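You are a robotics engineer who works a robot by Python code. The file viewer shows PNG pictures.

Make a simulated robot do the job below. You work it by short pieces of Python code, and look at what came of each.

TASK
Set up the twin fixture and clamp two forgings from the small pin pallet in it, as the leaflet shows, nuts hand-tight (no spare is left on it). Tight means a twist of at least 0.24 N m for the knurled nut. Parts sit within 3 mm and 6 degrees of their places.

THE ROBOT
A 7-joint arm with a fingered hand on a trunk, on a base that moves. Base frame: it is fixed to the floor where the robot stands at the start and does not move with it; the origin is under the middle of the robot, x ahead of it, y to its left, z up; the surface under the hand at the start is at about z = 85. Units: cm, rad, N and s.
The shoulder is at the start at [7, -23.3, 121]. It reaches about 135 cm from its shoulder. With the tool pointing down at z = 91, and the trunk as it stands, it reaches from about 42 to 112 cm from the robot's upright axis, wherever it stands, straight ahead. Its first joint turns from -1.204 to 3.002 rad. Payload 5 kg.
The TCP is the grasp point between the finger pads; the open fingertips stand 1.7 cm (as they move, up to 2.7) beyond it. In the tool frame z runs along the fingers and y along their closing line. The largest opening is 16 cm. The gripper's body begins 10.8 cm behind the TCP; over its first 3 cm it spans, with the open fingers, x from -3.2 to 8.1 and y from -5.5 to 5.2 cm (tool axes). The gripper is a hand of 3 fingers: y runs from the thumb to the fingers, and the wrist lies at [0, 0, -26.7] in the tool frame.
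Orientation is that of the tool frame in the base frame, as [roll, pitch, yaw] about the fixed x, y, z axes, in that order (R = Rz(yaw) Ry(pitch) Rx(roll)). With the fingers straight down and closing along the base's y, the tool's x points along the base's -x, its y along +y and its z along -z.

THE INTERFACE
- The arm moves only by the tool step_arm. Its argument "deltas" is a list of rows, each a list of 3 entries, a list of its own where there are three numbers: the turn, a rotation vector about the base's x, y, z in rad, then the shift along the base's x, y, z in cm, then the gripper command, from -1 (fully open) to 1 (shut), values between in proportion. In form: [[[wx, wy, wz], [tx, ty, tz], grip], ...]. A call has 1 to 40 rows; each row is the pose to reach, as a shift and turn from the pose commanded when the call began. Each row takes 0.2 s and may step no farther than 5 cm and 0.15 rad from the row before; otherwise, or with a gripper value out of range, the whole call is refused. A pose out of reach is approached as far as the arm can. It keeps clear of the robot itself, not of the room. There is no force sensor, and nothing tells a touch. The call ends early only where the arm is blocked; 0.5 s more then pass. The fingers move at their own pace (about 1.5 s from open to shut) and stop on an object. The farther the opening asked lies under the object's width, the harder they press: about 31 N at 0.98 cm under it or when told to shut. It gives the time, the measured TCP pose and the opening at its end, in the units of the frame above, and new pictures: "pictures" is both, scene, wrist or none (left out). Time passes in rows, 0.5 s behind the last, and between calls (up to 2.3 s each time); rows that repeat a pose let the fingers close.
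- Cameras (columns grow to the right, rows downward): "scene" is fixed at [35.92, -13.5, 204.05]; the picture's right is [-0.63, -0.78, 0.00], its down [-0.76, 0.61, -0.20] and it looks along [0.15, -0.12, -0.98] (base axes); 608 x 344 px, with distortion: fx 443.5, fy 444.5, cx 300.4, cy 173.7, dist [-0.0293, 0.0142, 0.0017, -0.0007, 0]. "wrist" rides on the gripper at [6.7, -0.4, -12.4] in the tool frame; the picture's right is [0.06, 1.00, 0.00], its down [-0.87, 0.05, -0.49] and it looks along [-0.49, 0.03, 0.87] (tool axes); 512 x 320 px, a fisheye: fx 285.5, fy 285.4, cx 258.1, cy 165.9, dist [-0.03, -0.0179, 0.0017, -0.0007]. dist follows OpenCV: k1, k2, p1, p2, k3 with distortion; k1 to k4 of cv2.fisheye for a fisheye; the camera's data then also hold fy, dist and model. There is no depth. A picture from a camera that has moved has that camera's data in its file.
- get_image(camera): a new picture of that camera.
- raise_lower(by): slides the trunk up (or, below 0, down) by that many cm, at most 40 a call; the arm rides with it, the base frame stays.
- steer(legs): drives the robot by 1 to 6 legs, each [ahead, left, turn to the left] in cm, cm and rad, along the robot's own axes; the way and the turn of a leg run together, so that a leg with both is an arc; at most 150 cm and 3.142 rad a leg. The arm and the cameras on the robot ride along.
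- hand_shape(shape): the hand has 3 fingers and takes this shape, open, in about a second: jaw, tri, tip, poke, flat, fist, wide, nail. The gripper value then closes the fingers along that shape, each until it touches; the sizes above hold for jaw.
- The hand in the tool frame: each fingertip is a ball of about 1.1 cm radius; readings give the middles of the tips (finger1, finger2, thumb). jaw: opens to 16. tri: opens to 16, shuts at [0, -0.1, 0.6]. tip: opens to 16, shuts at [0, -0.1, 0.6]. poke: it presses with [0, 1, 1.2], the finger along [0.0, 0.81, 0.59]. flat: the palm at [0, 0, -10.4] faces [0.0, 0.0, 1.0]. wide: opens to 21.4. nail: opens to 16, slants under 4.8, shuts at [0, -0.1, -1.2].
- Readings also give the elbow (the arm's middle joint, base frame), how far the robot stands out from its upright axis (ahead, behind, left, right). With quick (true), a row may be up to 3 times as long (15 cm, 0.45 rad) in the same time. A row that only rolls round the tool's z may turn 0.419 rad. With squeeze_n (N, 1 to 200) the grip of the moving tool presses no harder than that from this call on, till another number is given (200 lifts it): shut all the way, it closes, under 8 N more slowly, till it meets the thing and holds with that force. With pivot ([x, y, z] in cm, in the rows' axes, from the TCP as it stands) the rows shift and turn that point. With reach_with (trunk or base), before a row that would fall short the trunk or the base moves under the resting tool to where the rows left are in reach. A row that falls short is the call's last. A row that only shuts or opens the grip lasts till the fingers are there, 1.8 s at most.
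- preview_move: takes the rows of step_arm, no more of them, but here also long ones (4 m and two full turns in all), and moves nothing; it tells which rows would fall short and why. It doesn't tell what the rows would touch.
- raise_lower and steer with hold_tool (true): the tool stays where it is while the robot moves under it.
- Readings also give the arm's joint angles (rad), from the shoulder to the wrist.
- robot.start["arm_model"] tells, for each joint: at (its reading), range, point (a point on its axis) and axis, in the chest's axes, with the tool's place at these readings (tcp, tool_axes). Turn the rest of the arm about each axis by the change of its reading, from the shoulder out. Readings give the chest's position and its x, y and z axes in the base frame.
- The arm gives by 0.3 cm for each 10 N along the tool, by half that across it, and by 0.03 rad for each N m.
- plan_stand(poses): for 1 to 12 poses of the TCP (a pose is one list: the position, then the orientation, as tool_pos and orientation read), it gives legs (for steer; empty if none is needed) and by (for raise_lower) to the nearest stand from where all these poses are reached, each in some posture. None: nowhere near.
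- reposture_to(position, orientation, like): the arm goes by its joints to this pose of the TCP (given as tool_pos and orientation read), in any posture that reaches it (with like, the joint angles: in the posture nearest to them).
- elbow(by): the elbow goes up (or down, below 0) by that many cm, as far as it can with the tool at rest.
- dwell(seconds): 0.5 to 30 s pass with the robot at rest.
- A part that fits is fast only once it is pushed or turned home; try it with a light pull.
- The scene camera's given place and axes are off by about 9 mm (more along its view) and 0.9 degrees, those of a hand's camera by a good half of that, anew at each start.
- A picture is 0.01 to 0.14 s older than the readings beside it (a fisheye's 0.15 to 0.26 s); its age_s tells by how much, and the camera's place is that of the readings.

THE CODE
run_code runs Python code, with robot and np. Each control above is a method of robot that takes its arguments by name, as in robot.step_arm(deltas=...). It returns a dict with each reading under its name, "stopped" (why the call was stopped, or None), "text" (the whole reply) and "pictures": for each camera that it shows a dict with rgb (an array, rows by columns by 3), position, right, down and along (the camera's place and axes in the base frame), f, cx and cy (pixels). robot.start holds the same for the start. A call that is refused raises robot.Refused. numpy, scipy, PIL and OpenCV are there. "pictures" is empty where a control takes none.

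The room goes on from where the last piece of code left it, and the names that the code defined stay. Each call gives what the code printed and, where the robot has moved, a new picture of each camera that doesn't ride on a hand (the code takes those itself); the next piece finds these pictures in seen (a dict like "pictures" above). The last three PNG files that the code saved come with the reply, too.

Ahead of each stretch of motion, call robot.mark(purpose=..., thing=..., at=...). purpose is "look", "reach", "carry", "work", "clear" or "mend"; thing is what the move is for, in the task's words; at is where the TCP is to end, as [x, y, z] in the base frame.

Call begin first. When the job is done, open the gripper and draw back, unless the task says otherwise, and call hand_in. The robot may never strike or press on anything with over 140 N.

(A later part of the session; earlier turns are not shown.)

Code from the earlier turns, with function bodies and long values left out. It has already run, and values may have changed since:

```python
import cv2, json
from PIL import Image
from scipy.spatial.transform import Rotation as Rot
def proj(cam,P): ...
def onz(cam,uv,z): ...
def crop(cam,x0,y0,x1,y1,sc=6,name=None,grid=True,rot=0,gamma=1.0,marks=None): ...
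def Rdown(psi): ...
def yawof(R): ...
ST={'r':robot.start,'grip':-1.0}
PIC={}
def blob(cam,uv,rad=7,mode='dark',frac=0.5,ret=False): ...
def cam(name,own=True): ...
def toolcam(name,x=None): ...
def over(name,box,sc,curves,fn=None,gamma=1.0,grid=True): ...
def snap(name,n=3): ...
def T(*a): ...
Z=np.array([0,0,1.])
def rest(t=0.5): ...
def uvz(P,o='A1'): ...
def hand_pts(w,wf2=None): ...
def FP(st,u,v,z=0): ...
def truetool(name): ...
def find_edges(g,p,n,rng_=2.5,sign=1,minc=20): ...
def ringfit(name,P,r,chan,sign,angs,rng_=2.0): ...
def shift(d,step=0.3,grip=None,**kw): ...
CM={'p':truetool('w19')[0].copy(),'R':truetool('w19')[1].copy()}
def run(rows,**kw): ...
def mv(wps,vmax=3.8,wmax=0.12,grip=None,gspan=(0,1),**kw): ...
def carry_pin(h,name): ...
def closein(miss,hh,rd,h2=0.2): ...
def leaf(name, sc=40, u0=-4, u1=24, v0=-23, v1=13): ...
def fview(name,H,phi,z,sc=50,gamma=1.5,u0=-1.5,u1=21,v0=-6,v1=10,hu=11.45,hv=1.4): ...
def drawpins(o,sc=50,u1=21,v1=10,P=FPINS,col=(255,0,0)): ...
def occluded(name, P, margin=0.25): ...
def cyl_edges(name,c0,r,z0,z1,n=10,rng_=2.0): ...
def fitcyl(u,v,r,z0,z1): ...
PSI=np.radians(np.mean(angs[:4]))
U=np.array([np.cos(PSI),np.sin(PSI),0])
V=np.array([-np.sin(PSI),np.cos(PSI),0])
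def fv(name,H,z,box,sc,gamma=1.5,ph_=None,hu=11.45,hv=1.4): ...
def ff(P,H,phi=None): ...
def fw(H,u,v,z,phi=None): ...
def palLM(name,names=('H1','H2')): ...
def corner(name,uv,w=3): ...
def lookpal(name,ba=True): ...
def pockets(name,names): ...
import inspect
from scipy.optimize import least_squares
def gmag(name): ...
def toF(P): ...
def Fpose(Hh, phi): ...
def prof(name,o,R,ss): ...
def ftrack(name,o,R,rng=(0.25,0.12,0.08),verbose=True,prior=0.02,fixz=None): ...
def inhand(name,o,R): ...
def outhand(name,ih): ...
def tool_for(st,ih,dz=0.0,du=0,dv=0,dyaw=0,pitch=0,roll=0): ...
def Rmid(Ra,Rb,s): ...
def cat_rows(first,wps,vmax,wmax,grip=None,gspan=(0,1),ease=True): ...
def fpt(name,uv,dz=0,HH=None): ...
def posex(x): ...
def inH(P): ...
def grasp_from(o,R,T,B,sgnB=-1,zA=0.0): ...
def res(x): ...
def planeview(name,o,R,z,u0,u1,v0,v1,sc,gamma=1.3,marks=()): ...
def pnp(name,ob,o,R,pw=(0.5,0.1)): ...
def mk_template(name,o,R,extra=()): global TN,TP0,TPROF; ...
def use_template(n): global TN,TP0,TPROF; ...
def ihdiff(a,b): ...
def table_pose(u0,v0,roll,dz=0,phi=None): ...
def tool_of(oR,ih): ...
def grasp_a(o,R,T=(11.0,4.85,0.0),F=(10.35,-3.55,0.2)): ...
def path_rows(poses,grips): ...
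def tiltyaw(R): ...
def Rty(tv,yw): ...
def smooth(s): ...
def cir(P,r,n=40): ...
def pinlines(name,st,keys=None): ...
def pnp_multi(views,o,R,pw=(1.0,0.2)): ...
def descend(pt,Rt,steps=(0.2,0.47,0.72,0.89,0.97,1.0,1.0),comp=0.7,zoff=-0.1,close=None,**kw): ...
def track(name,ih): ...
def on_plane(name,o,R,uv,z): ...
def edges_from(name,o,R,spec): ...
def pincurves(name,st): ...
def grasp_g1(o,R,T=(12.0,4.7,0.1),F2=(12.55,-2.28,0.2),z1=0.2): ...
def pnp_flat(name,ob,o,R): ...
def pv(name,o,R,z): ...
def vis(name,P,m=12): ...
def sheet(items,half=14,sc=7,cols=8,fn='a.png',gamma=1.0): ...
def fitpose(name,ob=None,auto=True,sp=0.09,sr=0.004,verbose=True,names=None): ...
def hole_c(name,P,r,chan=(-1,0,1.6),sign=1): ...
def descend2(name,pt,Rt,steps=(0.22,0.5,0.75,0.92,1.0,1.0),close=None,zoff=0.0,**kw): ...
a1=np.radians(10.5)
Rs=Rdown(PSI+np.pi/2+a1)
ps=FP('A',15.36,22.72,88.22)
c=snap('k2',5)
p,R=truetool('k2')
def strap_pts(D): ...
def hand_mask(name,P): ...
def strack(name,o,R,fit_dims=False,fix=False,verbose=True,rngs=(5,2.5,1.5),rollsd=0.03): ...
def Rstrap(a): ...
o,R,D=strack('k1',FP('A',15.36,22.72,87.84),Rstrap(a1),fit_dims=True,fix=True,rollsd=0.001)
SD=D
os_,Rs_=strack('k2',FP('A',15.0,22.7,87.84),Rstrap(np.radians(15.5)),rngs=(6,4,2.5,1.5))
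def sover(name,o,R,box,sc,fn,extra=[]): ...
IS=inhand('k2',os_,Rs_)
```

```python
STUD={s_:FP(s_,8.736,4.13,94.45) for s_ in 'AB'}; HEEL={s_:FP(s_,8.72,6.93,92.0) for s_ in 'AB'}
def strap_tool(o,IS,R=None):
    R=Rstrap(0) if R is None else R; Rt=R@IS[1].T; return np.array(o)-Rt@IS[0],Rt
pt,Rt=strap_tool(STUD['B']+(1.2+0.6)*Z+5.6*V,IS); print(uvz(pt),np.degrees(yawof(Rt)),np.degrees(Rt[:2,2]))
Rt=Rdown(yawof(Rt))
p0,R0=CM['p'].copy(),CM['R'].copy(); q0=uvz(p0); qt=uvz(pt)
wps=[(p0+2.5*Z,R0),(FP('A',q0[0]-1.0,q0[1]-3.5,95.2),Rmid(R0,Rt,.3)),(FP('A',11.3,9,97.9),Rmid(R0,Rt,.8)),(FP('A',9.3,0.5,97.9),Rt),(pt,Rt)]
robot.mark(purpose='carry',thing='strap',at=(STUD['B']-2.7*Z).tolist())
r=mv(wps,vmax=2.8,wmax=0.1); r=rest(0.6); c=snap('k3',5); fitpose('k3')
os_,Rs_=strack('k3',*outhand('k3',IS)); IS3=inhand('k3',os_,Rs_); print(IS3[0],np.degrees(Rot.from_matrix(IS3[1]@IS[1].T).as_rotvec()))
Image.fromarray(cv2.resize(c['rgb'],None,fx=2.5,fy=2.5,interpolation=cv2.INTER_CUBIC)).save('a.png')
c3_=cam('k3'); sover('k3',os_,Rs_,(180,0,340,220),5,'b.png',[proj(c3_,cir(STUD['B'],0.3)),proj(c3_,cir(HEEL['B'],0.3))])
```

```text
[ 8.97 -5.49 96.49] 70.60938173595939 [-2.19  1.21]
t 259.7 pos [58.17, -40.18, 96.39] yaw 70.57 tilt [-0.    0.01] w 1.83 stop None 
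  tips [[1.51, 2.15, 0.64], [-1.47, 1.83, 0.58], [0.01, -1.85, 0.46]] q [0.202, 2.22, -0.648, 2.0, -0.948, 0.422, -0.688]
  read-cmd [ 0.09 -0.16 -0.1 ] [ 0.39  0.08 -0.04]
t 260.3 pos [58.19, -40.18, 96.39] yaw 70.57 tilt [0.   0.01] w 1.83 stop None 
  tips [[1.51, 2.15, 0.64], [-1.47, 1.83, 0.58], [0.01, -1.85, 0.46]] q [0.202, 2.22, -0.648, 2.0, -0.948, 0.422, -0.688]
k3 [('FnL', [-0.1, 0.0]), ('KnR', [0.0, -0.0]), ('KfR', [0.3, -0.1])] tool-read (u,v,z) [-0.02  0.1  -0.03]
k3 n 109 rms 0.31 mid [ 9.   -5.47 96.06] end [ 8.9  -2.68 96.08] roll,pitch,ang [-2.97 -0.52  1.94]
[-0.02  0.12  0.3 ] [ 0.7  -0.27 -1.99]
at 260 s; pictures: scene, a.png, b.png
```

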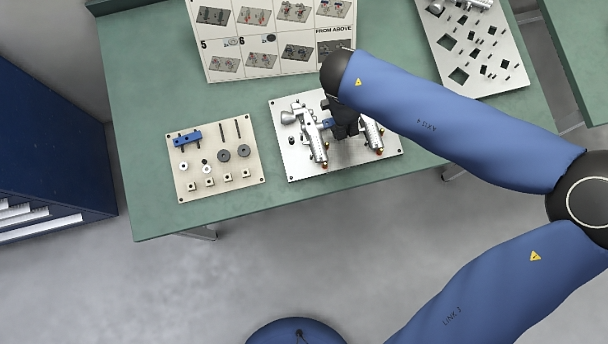

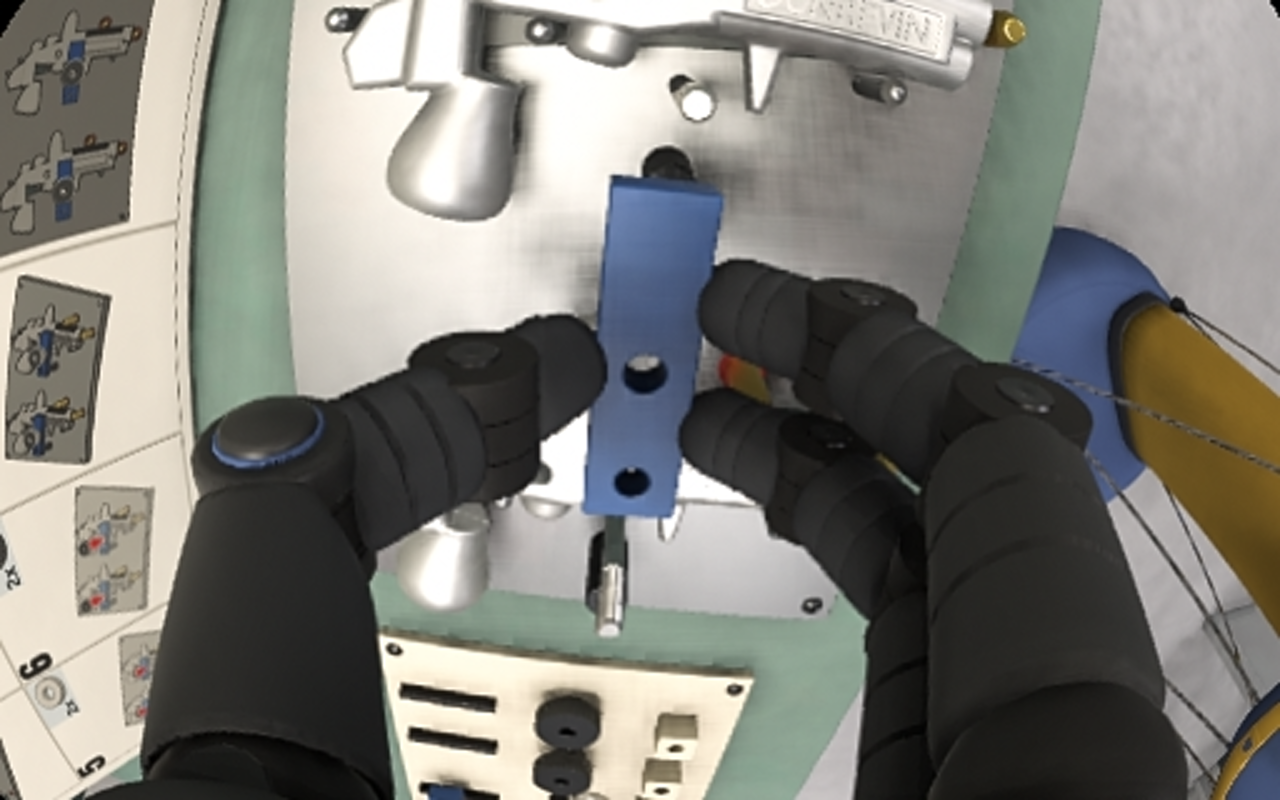

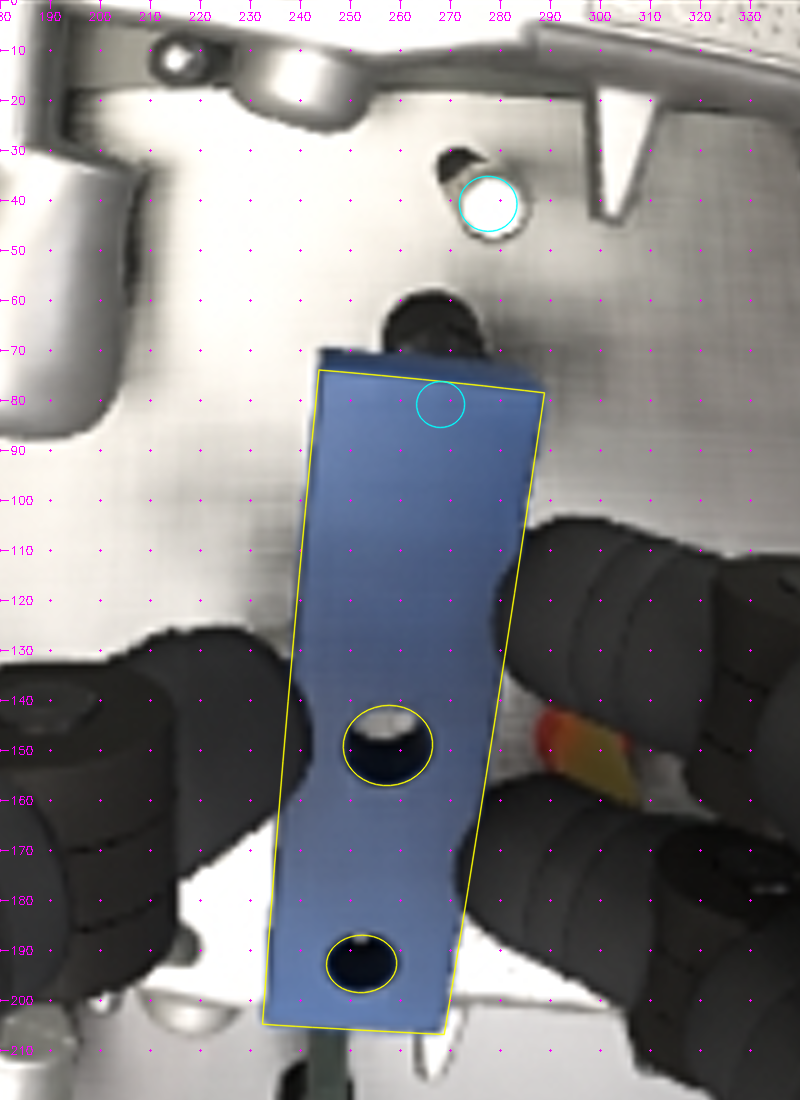

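```python
def strap_pts(D):
    P=[];N=[];K=[];TT=[]
    def ad(p,n,k,t=None): P.append(p);N.append(n);K.append(k);TT.append(np.cross([0,0,1],n) if t is None else t)
    for s_ in np.arange(-3.6,3.65,0.2):
        for sg in (1,-1): ad([s_,sg*D['w'],0],[0,sg,0],'w')
    for y in np.arange(-0.85,0.86,0.17):
        ad([D['e'],y,0],[1,0,0],'e'); ad([-D['n'],y,0],[-1,0,0],'n')
    for a in np.linspace(0,2*np.pi,24,endpoint=False):
        n=np.array([np.cos(a),np.sin(a),0]); ad(D['r1']*n,-n,'r1'); ad(np.array([D['d'],0,0])+D['r2']*n,-n,'r2')
    for a in np.radians(np.linspace(-42,42,15)):
        n=np.array([np.cos(a),np.sin(a),0]); ad(D['rb']*n-[0,0,D['h']],n,'rb')
    return np.array(P),np.array(N),np.array(K)
SD.update(rb=0.45,h=1.2)
src=inspect.getsource(strack).replace("(np.isin(K,['n','r1','r2']),gb)):","(np.isin(K,['n','r1','r2']),gb),(K=='rb',rgb[...,0])):").replace("e,k=find_edges(gg,uv[i],n[i],rg,-1,12)","e,k=find_edges(gg,uv[i],n[i],min(rg,2.0) if K[i[0]]=='rb' else rg,-1,12)")
exec(src)
o,R,D=strack('k1',FP('A',15.37,22.70,87.84),Rstrap(np.radians(10.3)),fit_dims=True,fix=True,rollsd=0.001); print({k:round(v,3) for k,v in D.items()}); SD=D
strack('k1',o,R,rollsd=0.2)
sB=blob(PIC['k3'],(278,41),8,'bright',.6); print(sB)
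print(ringfit('k3',STUD['B'],0.3,(1,1,1),-1,np.arange(0,360,15),2.5)[:2],STUD['B'])
sB=proj(cam('k3'),ringfit('k3',STUD['B'],0.3,(1,1,1),-1,np.arange(0,360,15),2.5)[0])[0]
fitpose('k3',[('SB',STUD['B'],sB,0.15)])
os_,Rs_=strack('k3',*outhand('k3',IS3),rollsd=0.2); IS3=inhand('k3',os_,Rs_)
c3_=cam('k3'); bot=np.array([[-SD['n'],1.09,0],[-SD['n'],1.09,-1.2],[-SD['n'],-1.09,-1.2],[-SD['n'],-1.09,0]])
sover('k3',os_,Rs_,(235,25,300,165),8,'b.png',[proj(c3_,cir(STUD['B'],0.3)),(proj(c3_,bot@Rs_.T+os_),2),(proj(c3_,cir([0,0,-SD['h']],SD['rb'])@Rs_.T+os_),2)])
```

```text
Traceback (most recent call last):
  File "code155", line 16, in <module>
    o,R,D=strack('k1',FP('A',15.37,22.70,87.84),Rstrap(np.radians(10.3)),fit_dims=True,fix=True,rollsd=0.001); print({k:round(v,3) for k,v in D.items()}); SD=D
          ~~~~~~^^^^^^^^^^^^^^^^^^^^^^^^^^^^^^^^^^^^^^^^^^^^^^^^^^^^^^^^^^^^^^^^^^^^^^^^^^^^^^^^^^^^^^^^^^^^^
IndexError: index 12 is out of bounds for axis 0 with size 12
at 260 s; pictures: none, as the robot has not moved
```

```python
src=src.replace("np.zeros(12 if fit_dims else 6)","np.zeros(6+len(keys) if fit_dims else 6)"); exec(src); STRACK_SRC=src
o,R,D=strack('k1',FP('A',15.37,22.70,87.84),Rstrap(np.radians(10.3)),fit_dims=True,fix=True,rollsd=0.001); print({k:round(v,3) for k,v in D.items()}); SD=D
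strack('k1',o,R,rollsd=0.2)
sB=proj(cam('k3'),ringfit('k3',STUD['B'],0.3,(1,1,1),-1,np.arange(0,360,15),2.5)[0])[0]; print(sB)
fitpose('k3',[('SB',STUD['B'],sB,0.15)])
os_,Rs_=strack('k3',*outhand('k3',IS3),rollsd=0.2); IS3=inhand('k3',os_,Rs_)
c3_=cam('k3'); bot=np.array([[-SD['n'],1.09,0],[-SD['n'],1.09,-1.2],[-SD['n'],-1.09,-1.2],[-SD['n'],-1.09,0]])
sover('k3',os_,Rs_,(235,25,300,165),8,'b.png',[proj(c3_,cir(STUD['B'],0.3)),(proj(c3_,bot@Rs_.T+os_),2),(proj(c3_,cir([0,0,-SD['h']],SD['rb'])@Rs_.T+os_),2)])
```

```text
k1 n 158 rms 0.22 mid [15.38 22.7  87.84] end [14.87 25.45 87.84] roll,pitch,ang [-0.01 -0.   10.3 ]
{'w': np.float64(1.091), 'e': np.float64(3.775), 'n': np.float64(3.935), 'r1': np.float64(0.473), 'r2': np.float64(0.407), 'd': np.float64(2.817), 'rb': np.float64(0.481), 'h': np.float64(1.185)}
k1 n 157 rms 0.19 mid [15.37 22.7  87.83] end [14.87 25.45 87.84] roll,pitch,ang [-0.28 -0.07 10.29]
[278.48  41.49]
k3 [('FnL', [-0.1, 0.1]), ('KnR', [-0.0, -0.1]), ('KfR', [0.4, -0.1]), ('SB', [-0.0, -0.0])] tool-read (u,v,z) [ 0.03  0.06 -0.  ]
k3 n 125 rms 0.32 mid [ 9.04 -5.5  96.06] end [ 8.95 -2.7  96.1 ] roll,pitch,ang [-2.53 -0.79  2.02]
at 260 s; pictures: b.png
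```

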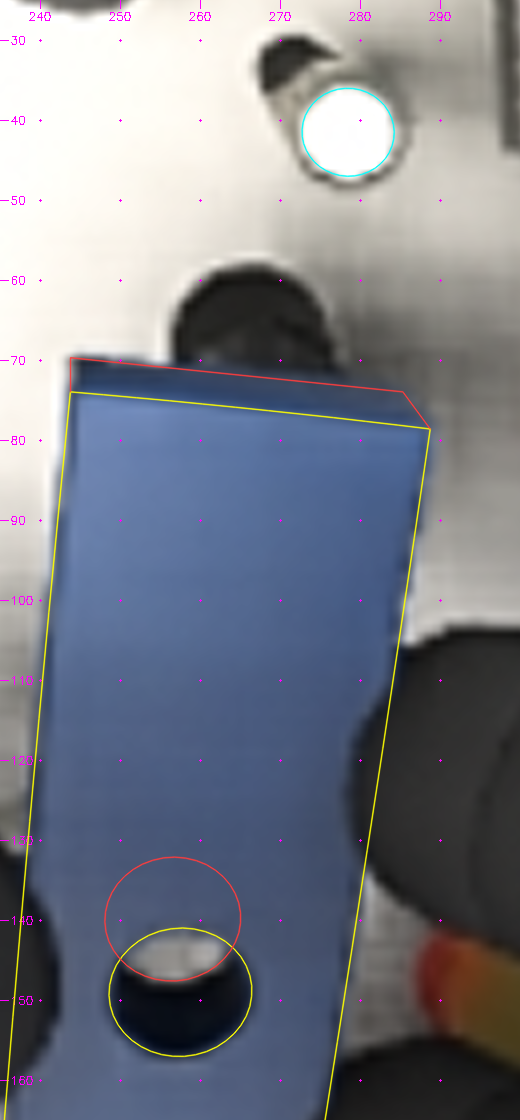

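```python
o,R=outhand('k3',IS3)
print(uvz(o),R)
crop('k3',0,0,512,320,2,'a.png',gamma=1.2)
sover('k3',o,R,np.array([150,60,420,280]),4,'b.png')
p,Rt=truetool('k3'); print(p,CM['p'],yawof(Rt))
print(PIC['k3'].keys())
```

```text
[ 9.04 -5.5  96.06] [[ 0.38 -0.93 -0.05]
 [ 0.93  0.38  0.  ]
 [ 0.01 -0.04  1.  ]]
Traceback (most recent call last):
  File "code158", line 4, in <module>
    crop('k3',0,0,512,320,2,'a.png',gamma=1.2)
    ~~~~^^^^^^^^^^^^^^^^^^^^^^^^^^^^^^^^^^^^^^
  File "code2", line 47, in crop
    o=cv2.warpAffine(im,M,(W,H),flags=cv2.INTER_CUBIC|cv2.WARP_INVERSE_MAP)
cv2.error: OpenCV(4.12.0) :-1: error: (-5:Bad argument) in function 'warpAffine'
> Overload resolution failed:
>  - src is not a numpy array, neither a scalar
>  - Expected Ptr<cv::UMat> for argument 'src'
at 260 s; pictures: none, as the robot has not moved
```

```python
print(type(PIC['k3']), PIC['k3'].keys() if hasattr(PIC['k3'],'keys') else '')
crop(PIC['k3'],0,0,512,320,2,'a.png',gamma=1.2)
sover('k3',o,R,np.array([150,60,420,280]),4,'b.png',[])
p,Rt=truetool('k3'); print(p,CM['p'],yawof(Rt))
```

```text
<class 'dict'> dict_keys(['position', 'right', 'down', 'along', 'f', 'cx', 'cy', 'fy', 'dist', 'model', 'age_s', 'rgb', 'tool_pos', 'tool_R', 'tips', 'width', 'shape', 'joints'])
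[ 58.24 -40.14  96.39] [ 58.08 -40.02  96.49] 1.232876740937916
at 260 s; pictures: a.png, b.png
```

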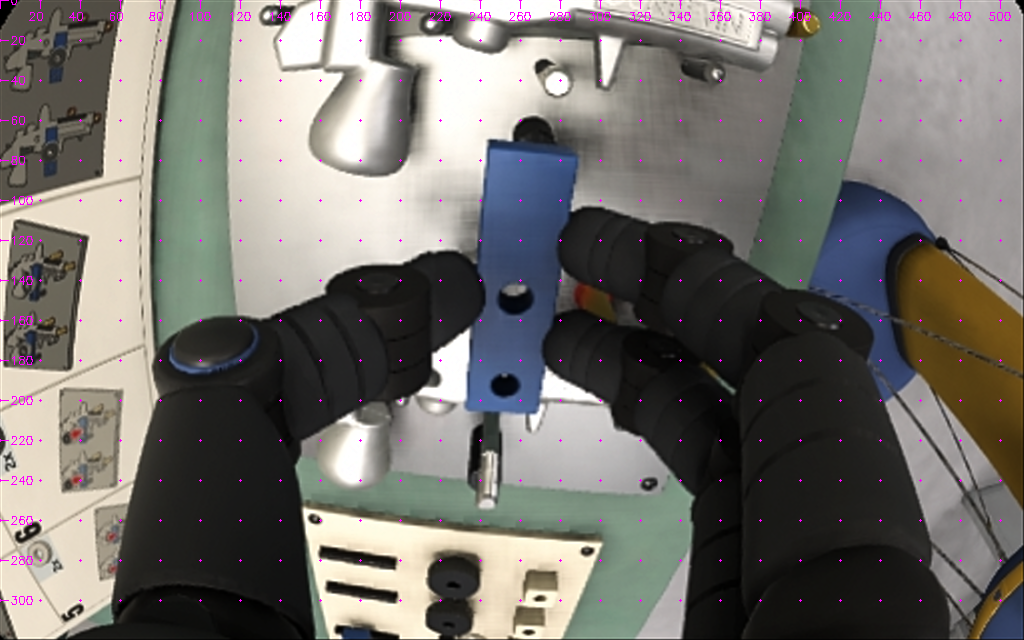

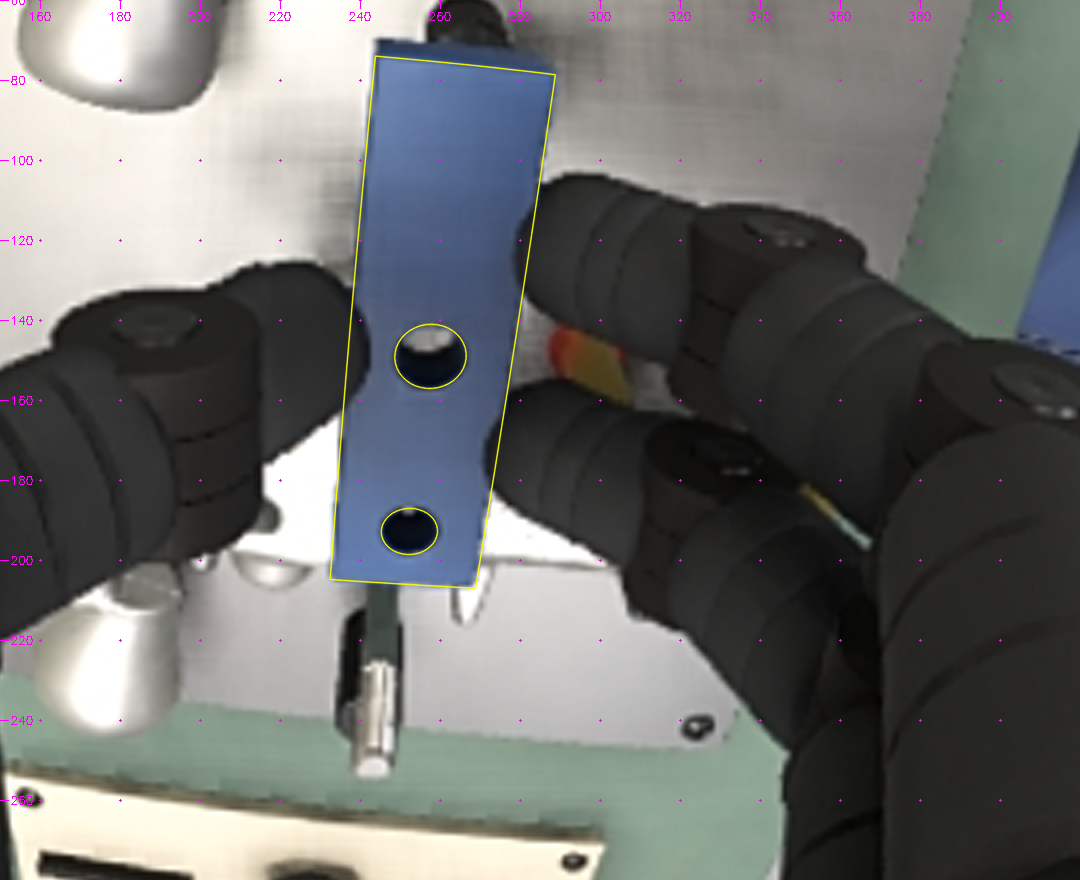

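```python
def tocmd(name,pt,Rt):
    p,Rr=truetool(name)
    return CM['p']+(pt-p), Rt@Rr.T@CM['R']
ot=STUD['B']+np.array([0,0,SD['h']+0.35])
pt,Rt=strap_tool(ot,IS3)
pc,Rc=tocmd('k3',pt,Rt)
print(pt,pc,yawof(Rc))
robot.mark(purpose='carry',thing='blue strap',at=[float(x) for x in pc])
r=mv([(pc,Rc)],vmax=1.6,wmax=0.05)
snap('k4')
fitpose('k4')
o,R=outhand('k4',IS3)
o,R=strack('k4',o,R,rollsd=0.2)
print(uvz(o),uvz(STUD['B']),R)
crop(PIC['k4'],0,0,512,320,2,'a.png',gamma=1.2)
sover('k4',o,R,np.array([150,40,420,260]),4,'b.png',[cir(STUD['B'],0.4),cir(HEEL['B'],0.3),cir(STUD['A'],0.4)])
```

```text
[ 55.7  -45.13  96.31] [ 55.53 -45.02  96.41] 1.1971136251668546
t 262.0 pos [55.54, -44.91, 96.28] yaw 68.54 tilt [-0.04  0.01] w 1.75 stop None 
  tips [[1.47, 1.97, 0.55], [-1.47, 1.83, 0.58], [0.0, -1.94, 0.56]] q [0.209, 2.246, -0.738, 1.944, -0.942, 0.473, -0.752]
  read-cmd [ 0.01  0.11 -0.13] [ 0.15 -0.2  -0.06]
k4 [('FnL', [-0.0, 0.1]), ('FnR', [0.0, -0.1]), ('KnR', [-0.0, 0.1]), ('KfR', [0.1, -0.1])] tool-read (u,v,z) [-0.04 -0.08  0.07]
k4 n 122 rms 0.27 mid [  8.55 -11.03  96.01] end [ 8.56 -8.23 96.05] roll,pitch,ang [ 1.73 -0.67 -0.15]
[  8.55 -11.03  96.01] [  8.76 -11.1   94.45] [[ 0.41 -0.91  0.02]
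 [ 0.91  0.41 -0.02]
 [ 0.01  0.03  1.  ]]
Traceback (most recent call last):
  File "code160", line 17, in <module>
    sover('k4',o,R,np.array([150,40,420,260]),4,'b.png',[cir(STUD['B'],0.4),cir(HEEL['B'],0.3),cir(STUD['A'],0.4)])
    ~~~~~^^^^^^^^^^^^^^^^^^^^^^^^^^^^^^^^^^^^^^^^^^^^^^^^^^^^^^^^^^^^^^^^^^^^^^^^^^^^^^^^^^^^^^^^^^^^^^^^^^^^^^^^^^
  File "code153", line 47, in sover
    return over(name,np.array(box),sc,[(proj(c,k@R.T+o),1) for k in (rect,cir([0,0,0],D['r1']),cir([D['d'],0,0],D['r2']))]+extra,fn)
  File "code12", line 21, in over
    q=np.round((np.array(cv)-box[:2])*sc*8).astype(np.int32)
                ~~~~~~~~~~~~^~~~~~~~
ValueError: operands could not be broadcast together with shapes (40,3) (2,)
at 262 s; pictures: scene, a.png
```

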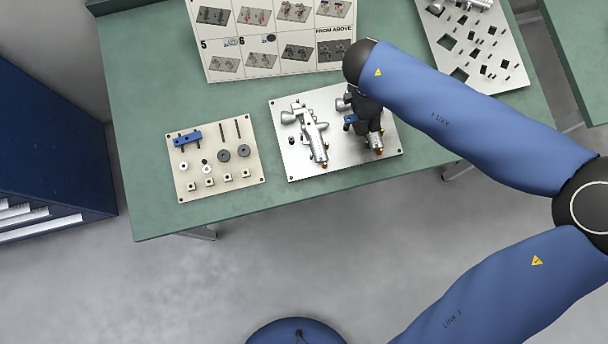

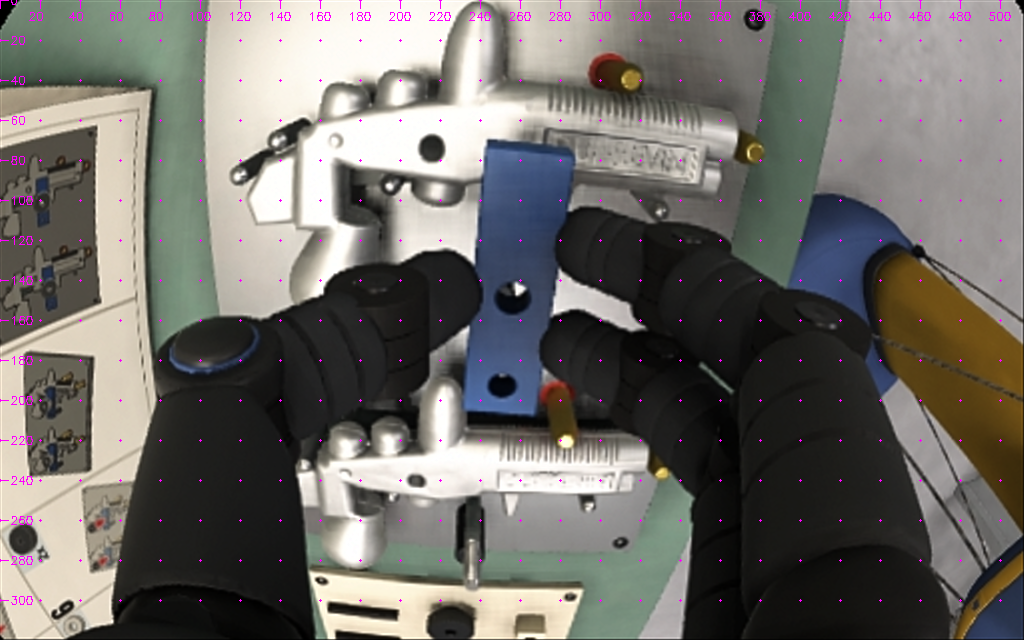

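```python
c=cam('k4')
def pc_(name,P,r): return (proj(cam(name),cir(P,r)),1)
sover('k4',o,R,np.array([220,110,300,215]),9,'b.png',[pc_('k4',STUD['B'],0.4),pc_('k4',HEEL['B'],0.3),pc_('k4',o-R[:,2]*SD['h'],SD['r1'])])
sover('k4',o,R,np.array([150,40,420,310]),4,'a.png',[pc_('k4',STUD['B'],0.4),pc_('k4',HEEL['B'],0.3),pc_('k4',STUD['A'],0.4)])
crop(PIC['k4'],235,130,280,170,20,'c.png',gamma=1.6)
print(inhand('k4',o,R),IS3)
```

```text
(array([-0.04,  0.05,  0.34]), array([[-1.  , -0.05,  0.02],
       [-0.05,  1.  ,  0.02],
       [-0.02,  0.01, -1.  ]])) (array([-0.03,  0.12,  0.33]), array([[-1.  , -0.05,  0.  ],
       [-0.05,  1.  ,  0.05],
       [-0.01,  0.05, -1.  ]]))
at 262 s; pictures: b.png, a.png, c.png
```

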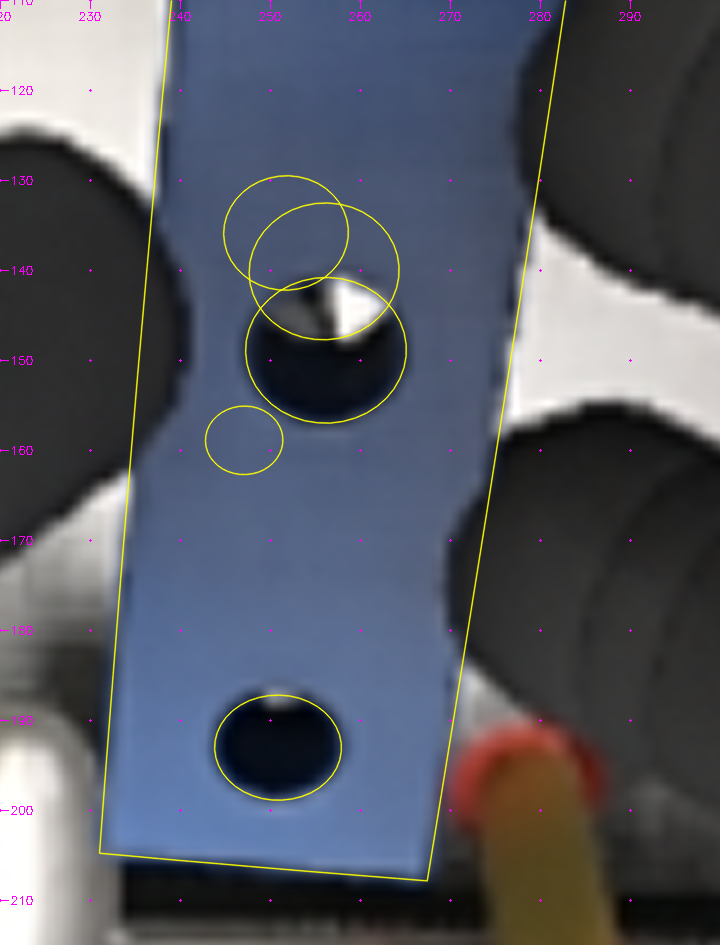

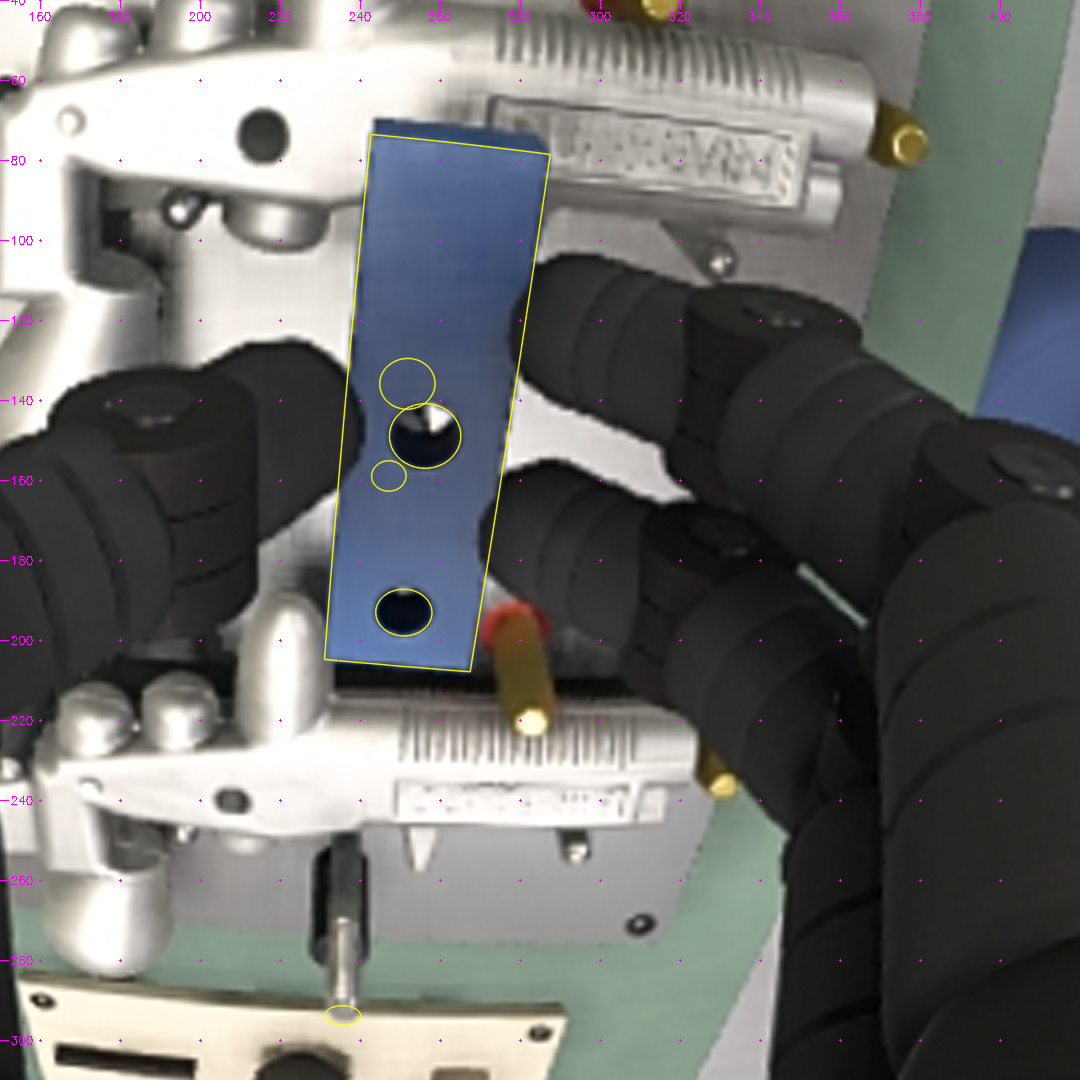

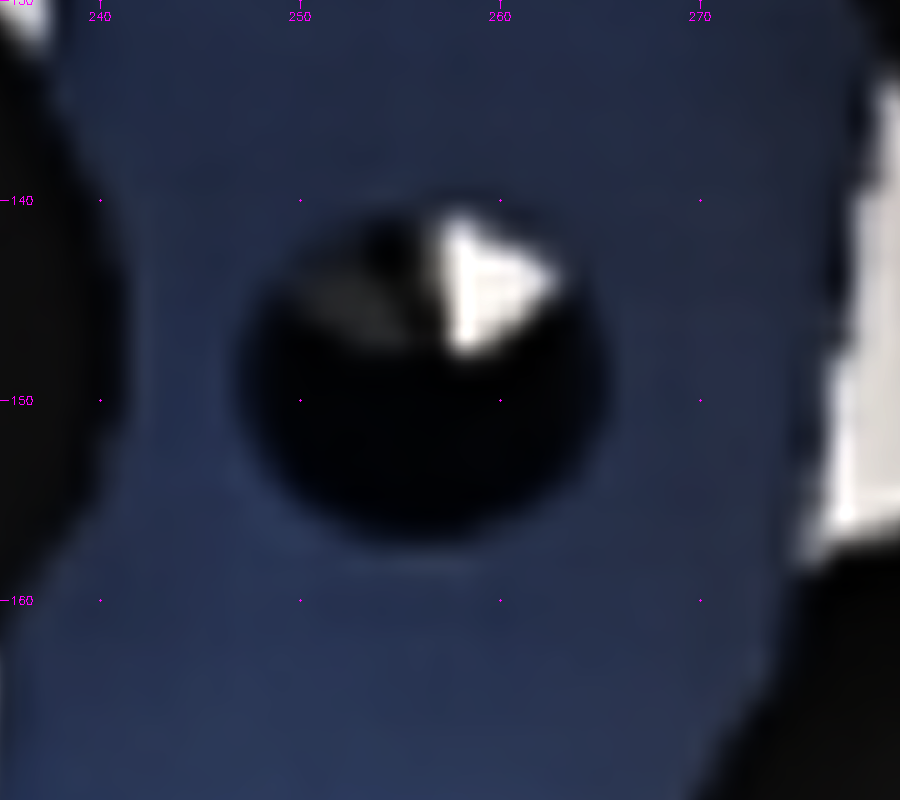

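```python
def scheck(name,IS,st,show=True):
    snap(name); fitpose(name)
    o,R=outhand(name,IS)
    o,R=strack(name,o,R,rollsd=0.02)
    b=o-R[:,2]*SD['h']
    e=b+R[:,0]*SD['d']
    print('bottom-stud',np.round(uvz(b)-uvz(STUD[st]),3),'end-heel',np.round(uvz(e)-uvz(HEEL[st]),3),'inhand',np.round(inhand(name,o,R)[0],3))
    if show:
        sover(name,o,R,np.array([220,110,300,215]),8,'b.png',[pc_(name,STUD[st],0.4),pc_(name,HEEL[st],0.3),pc_(name,b,SD['r1'])])
        crop(PIC[name],150,40,420,310,3,'a.png',gamma=1.3)
    return o,R
robot.mark(purpose='carry',thing='blue strap',at=[55.7,-45.1,92.0])
shift(U*0.22-V*0.07-Z*0.2,step=0.15)
o,R=scheck('k5',inhand('k4',o,R),'B')
```

```text
t 263.1 pos [55.75, -45.14, 96.11] yaw 68.54 tilt [-0.04  0.01] w 1.76 stop None 
  tips [[1.47, 1.97, 0.55], [-1.47, 1.83, 0.58], [0.0, -1.94, 0.56]] q [0.206, 2.243, -0.737, 1.937, -0.942, 0.473, -0.756]
  read-cmd [ 0.04  0.03 -0.1 ] [ 0.15 -0.2  -0.06]
k5 [('FnL', [-0.1, 0.1]), ('FnR', [0.0, -0.1]), ('KnR', [-0.1, 0.0]), ('KfR', [0.2, -0.0])] tool-read (u,v,z) [-0.09 -0.09  0.06]
k5 n 122 rms 0.30 mid [  8.79 -11.17  95.84] end [ 8.79 -8.37 95.84] roll,pitch,ang [ 1.41 -0.04  0.07]
bottom-stud [ 0.   -0.07  0.21] end-heel [ 0.02 -0.05  2.66] inhand [-0.04  0.04  0.33]
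at 263 s; pictures: scene, b.png, a.png
```

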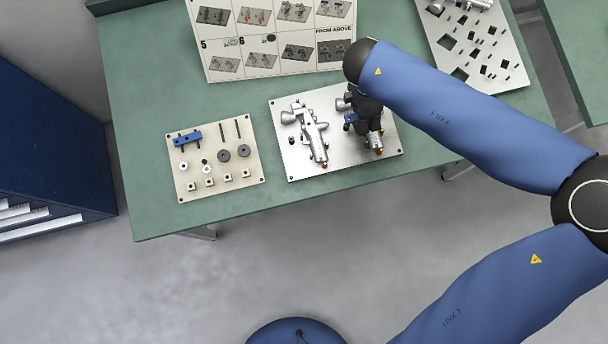

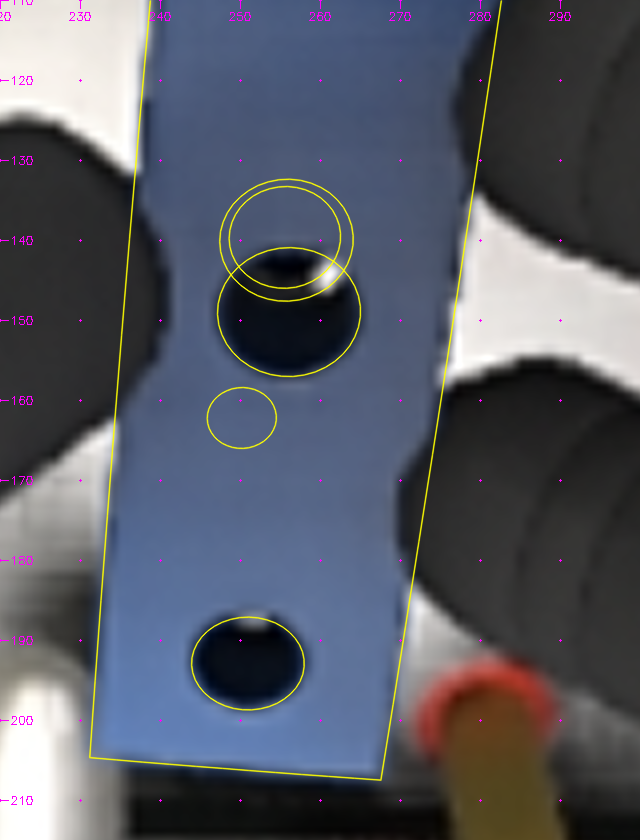

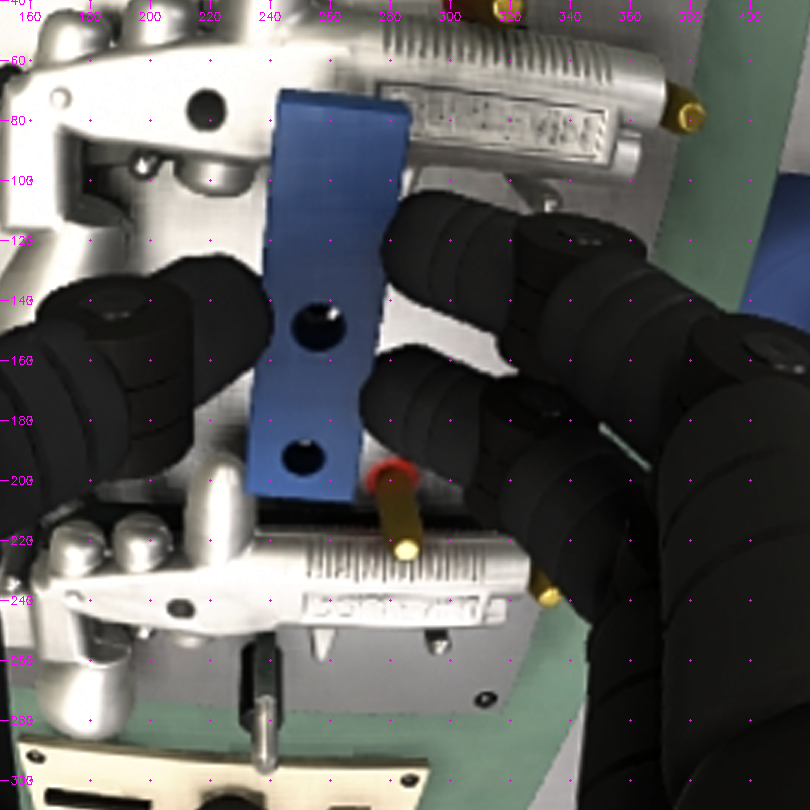

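```python
IS4=inhand('k5',o,R)
shift(V*0.05+U*0.02-Z*0.8,step=0.2)
o,R=scheck('k6',IS4,'B')
```

```text
t 264.3 pos [55.72, -45.16, 95.45] yaw 68.65 tilt [-0.05  0.01] w 1.76 stop None 
  tips [[1.47, 1.97, 0.55], [-1.47, 1.83, 0.58], [0.0, -1.94, 0.56]] q [0.202, 2.232, -0.742, 1.937, -0.937, 0.463, -0.754]
  read-cmd [-0.02 -0.02  0.04] [ 0.03 -0.03  0.05]
k6 [('FnL', [0.0, 0.1]), ('FnR', [0.0, -0.0]), ('KnR', [-0.0, 0.0]), ('KfR', [0.0, -0.0])] tool-read (u,v,z) [-0.03 -0.01  0.04]
k6 n 110 rms 0.32 mid [  8.83 -11.12  95.15] end [ 8.82 -8.32 95.17] roll,pitch,ang [ 0.96 -0.24  0.12]
bottom-stud [ 0.05 -0.01 -0.48] end-heel [0.06 0.   1.98] inhand [-0.04  0.05  0.34]
at 264 s; pictures: scene, b.png, a.png
```

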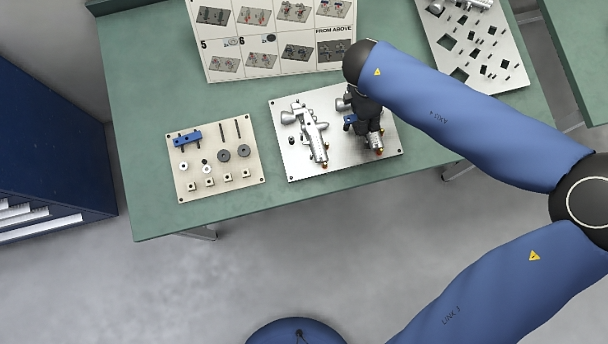

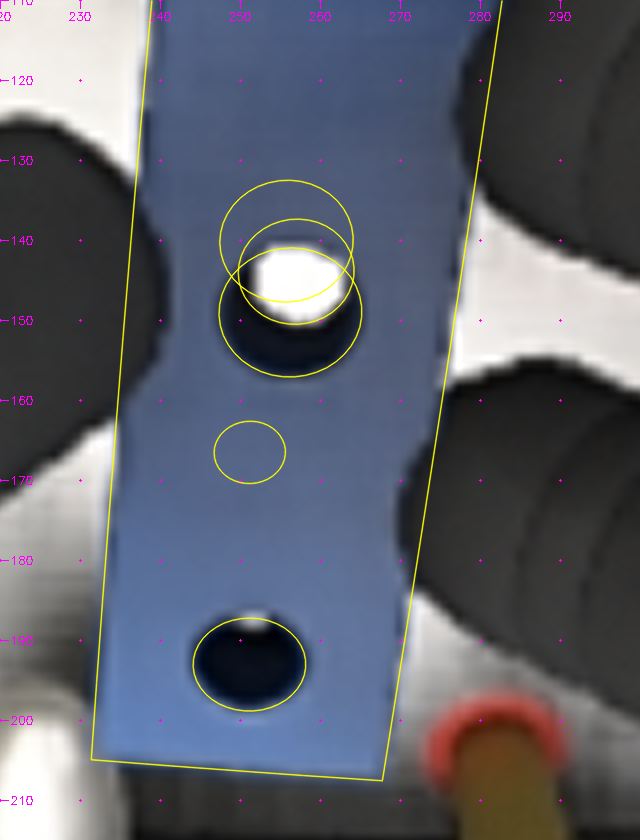

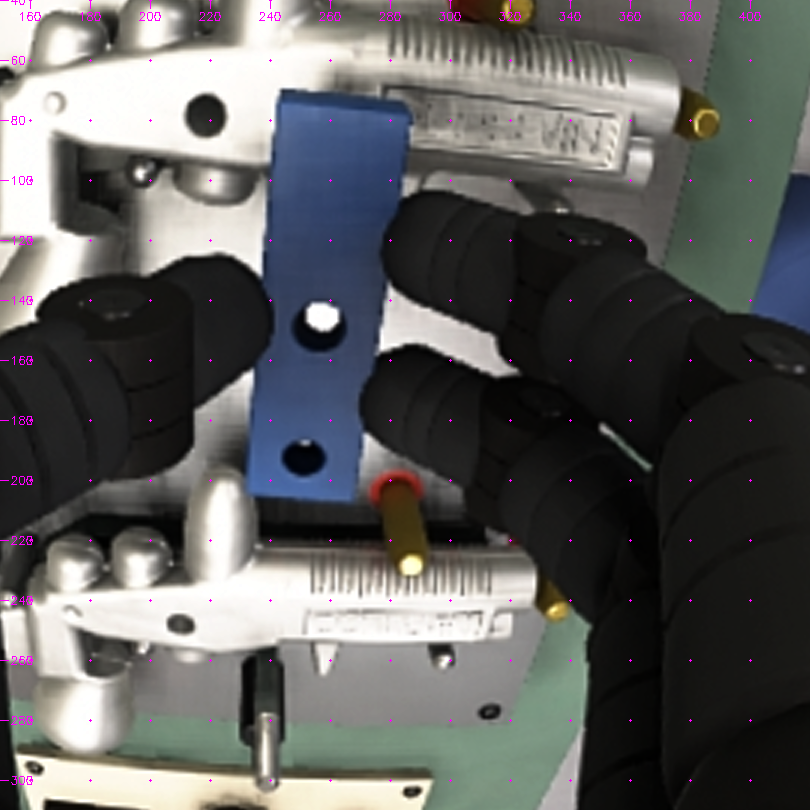

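```python
shift(-U*0.05-Z*2.2,step=0.45)
o,R=scheck('k7',IS4,'B')
```

```text
t 265.6 pos [55.72, -45.09, 93.2] yaw 68.65 tilt [-0.04  0.01] w 1.76 stop None 
  tips [[1.47, 1.97, 0.55], [-1.47, 1.83, 0.58], [0.02, -1.89, 0.39]] q [0.195, 2.204, -0.752, 1.941, -0.925, 0.429, -0.747]
  read-cmd [ 0.02  0.02 -0.01] [ 0.14 -0.07  0.05]
k7 [('FnL', [-0.0, 0.2]), ('FnR', [0.0, -0.0])] tool-read (u,v,z) [-0.04 -0.06  0.18]
k7 n 106 rms 0.39 mid [  8.78 -11.1   93.03] end [ 8.77 -8.3  93.05] roll,pitch,ang [ 1.01 -0.41  0.11]
bottom-stud [-0.    0.01 -2.61] end-heel [ 0.01  0.02 -0.14] inhand [-0.04  0.06  0.36]
at 266 s; pictures: scene, b.png, a.png
```

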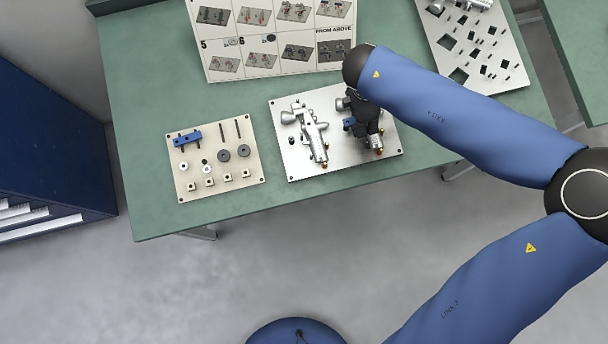

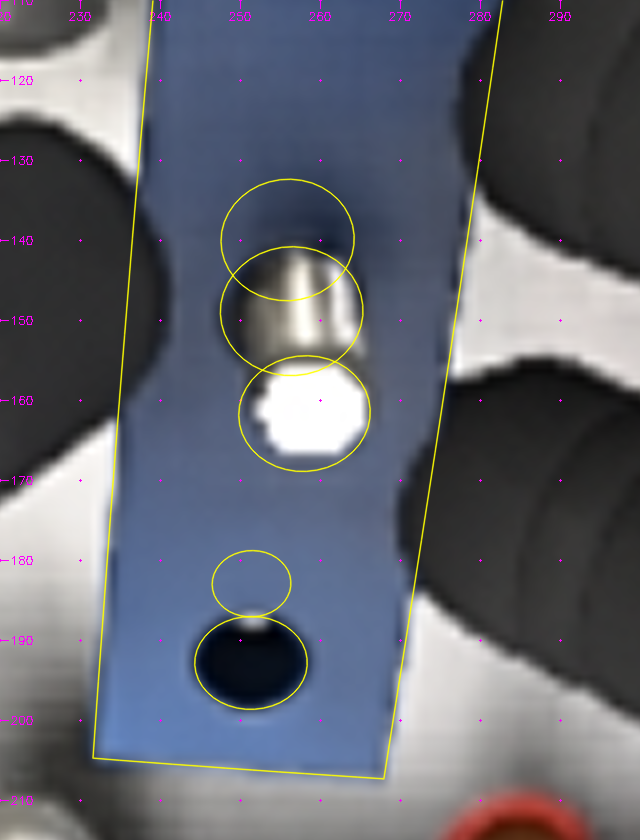

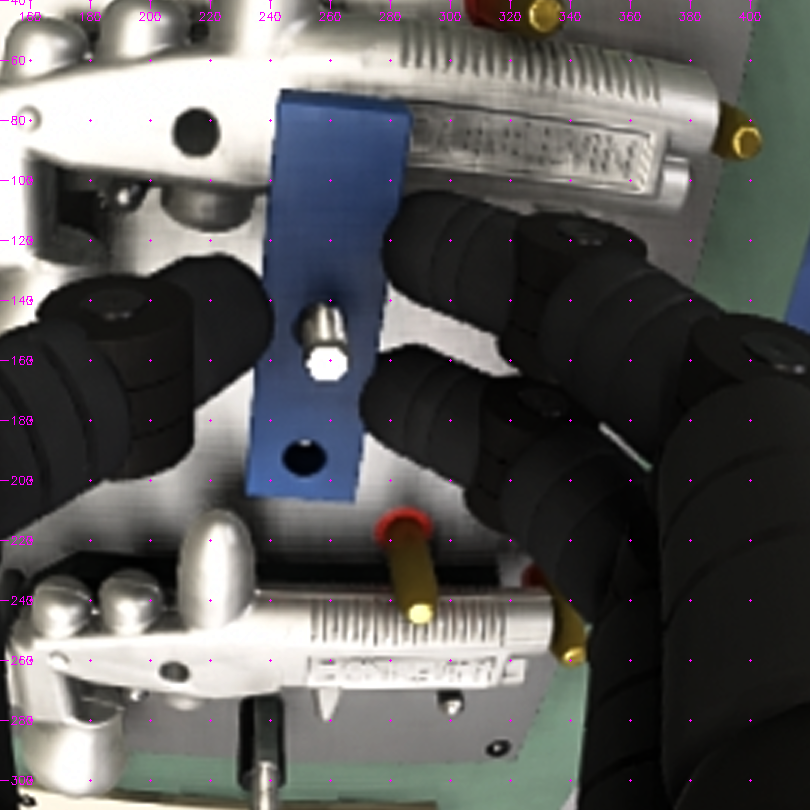

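```python
shift(-Z*1.45,step=0.3)
o,R=scheck('k8',IS4,'B')
```

```text
t 267.0 pos [55.58, -45.25, 92.1] yaw 68.59 tilt [-0.04  0.01] w 1.77 stop None 
  tips [[1.47, 1.97, 0.55], [-1.47, 1.83, 0.58], [0.02, -1.89, 0.39]] q [0.192, 2.19, -0.761, 1.939, -0.916, 0.412, -0.745]
  read-cmd [-0.12 -0.14  0.34] [ 0.01 -0.08 -0.  ]
k8 [('FnL', [0.0, -0.0]), ('FnR', [-0.0, 0.0])] tool-read (u,v,z) [ 0.02  0.1  -0.03]
k8 n 107 rms 0.40 mid [  8.78 -11.15  91.72] end [ 8.76 -8.35 91.72] roll,pitch,ang [0.76 0.03 0.36]
bottom-stud [ 0.   -0.05 -3.91] end-heel [ 0.   -0.04 -1.46] inhand [-0.03  0.06  0.35]
at 267 s; pictures: scene, b.png, a.png
```

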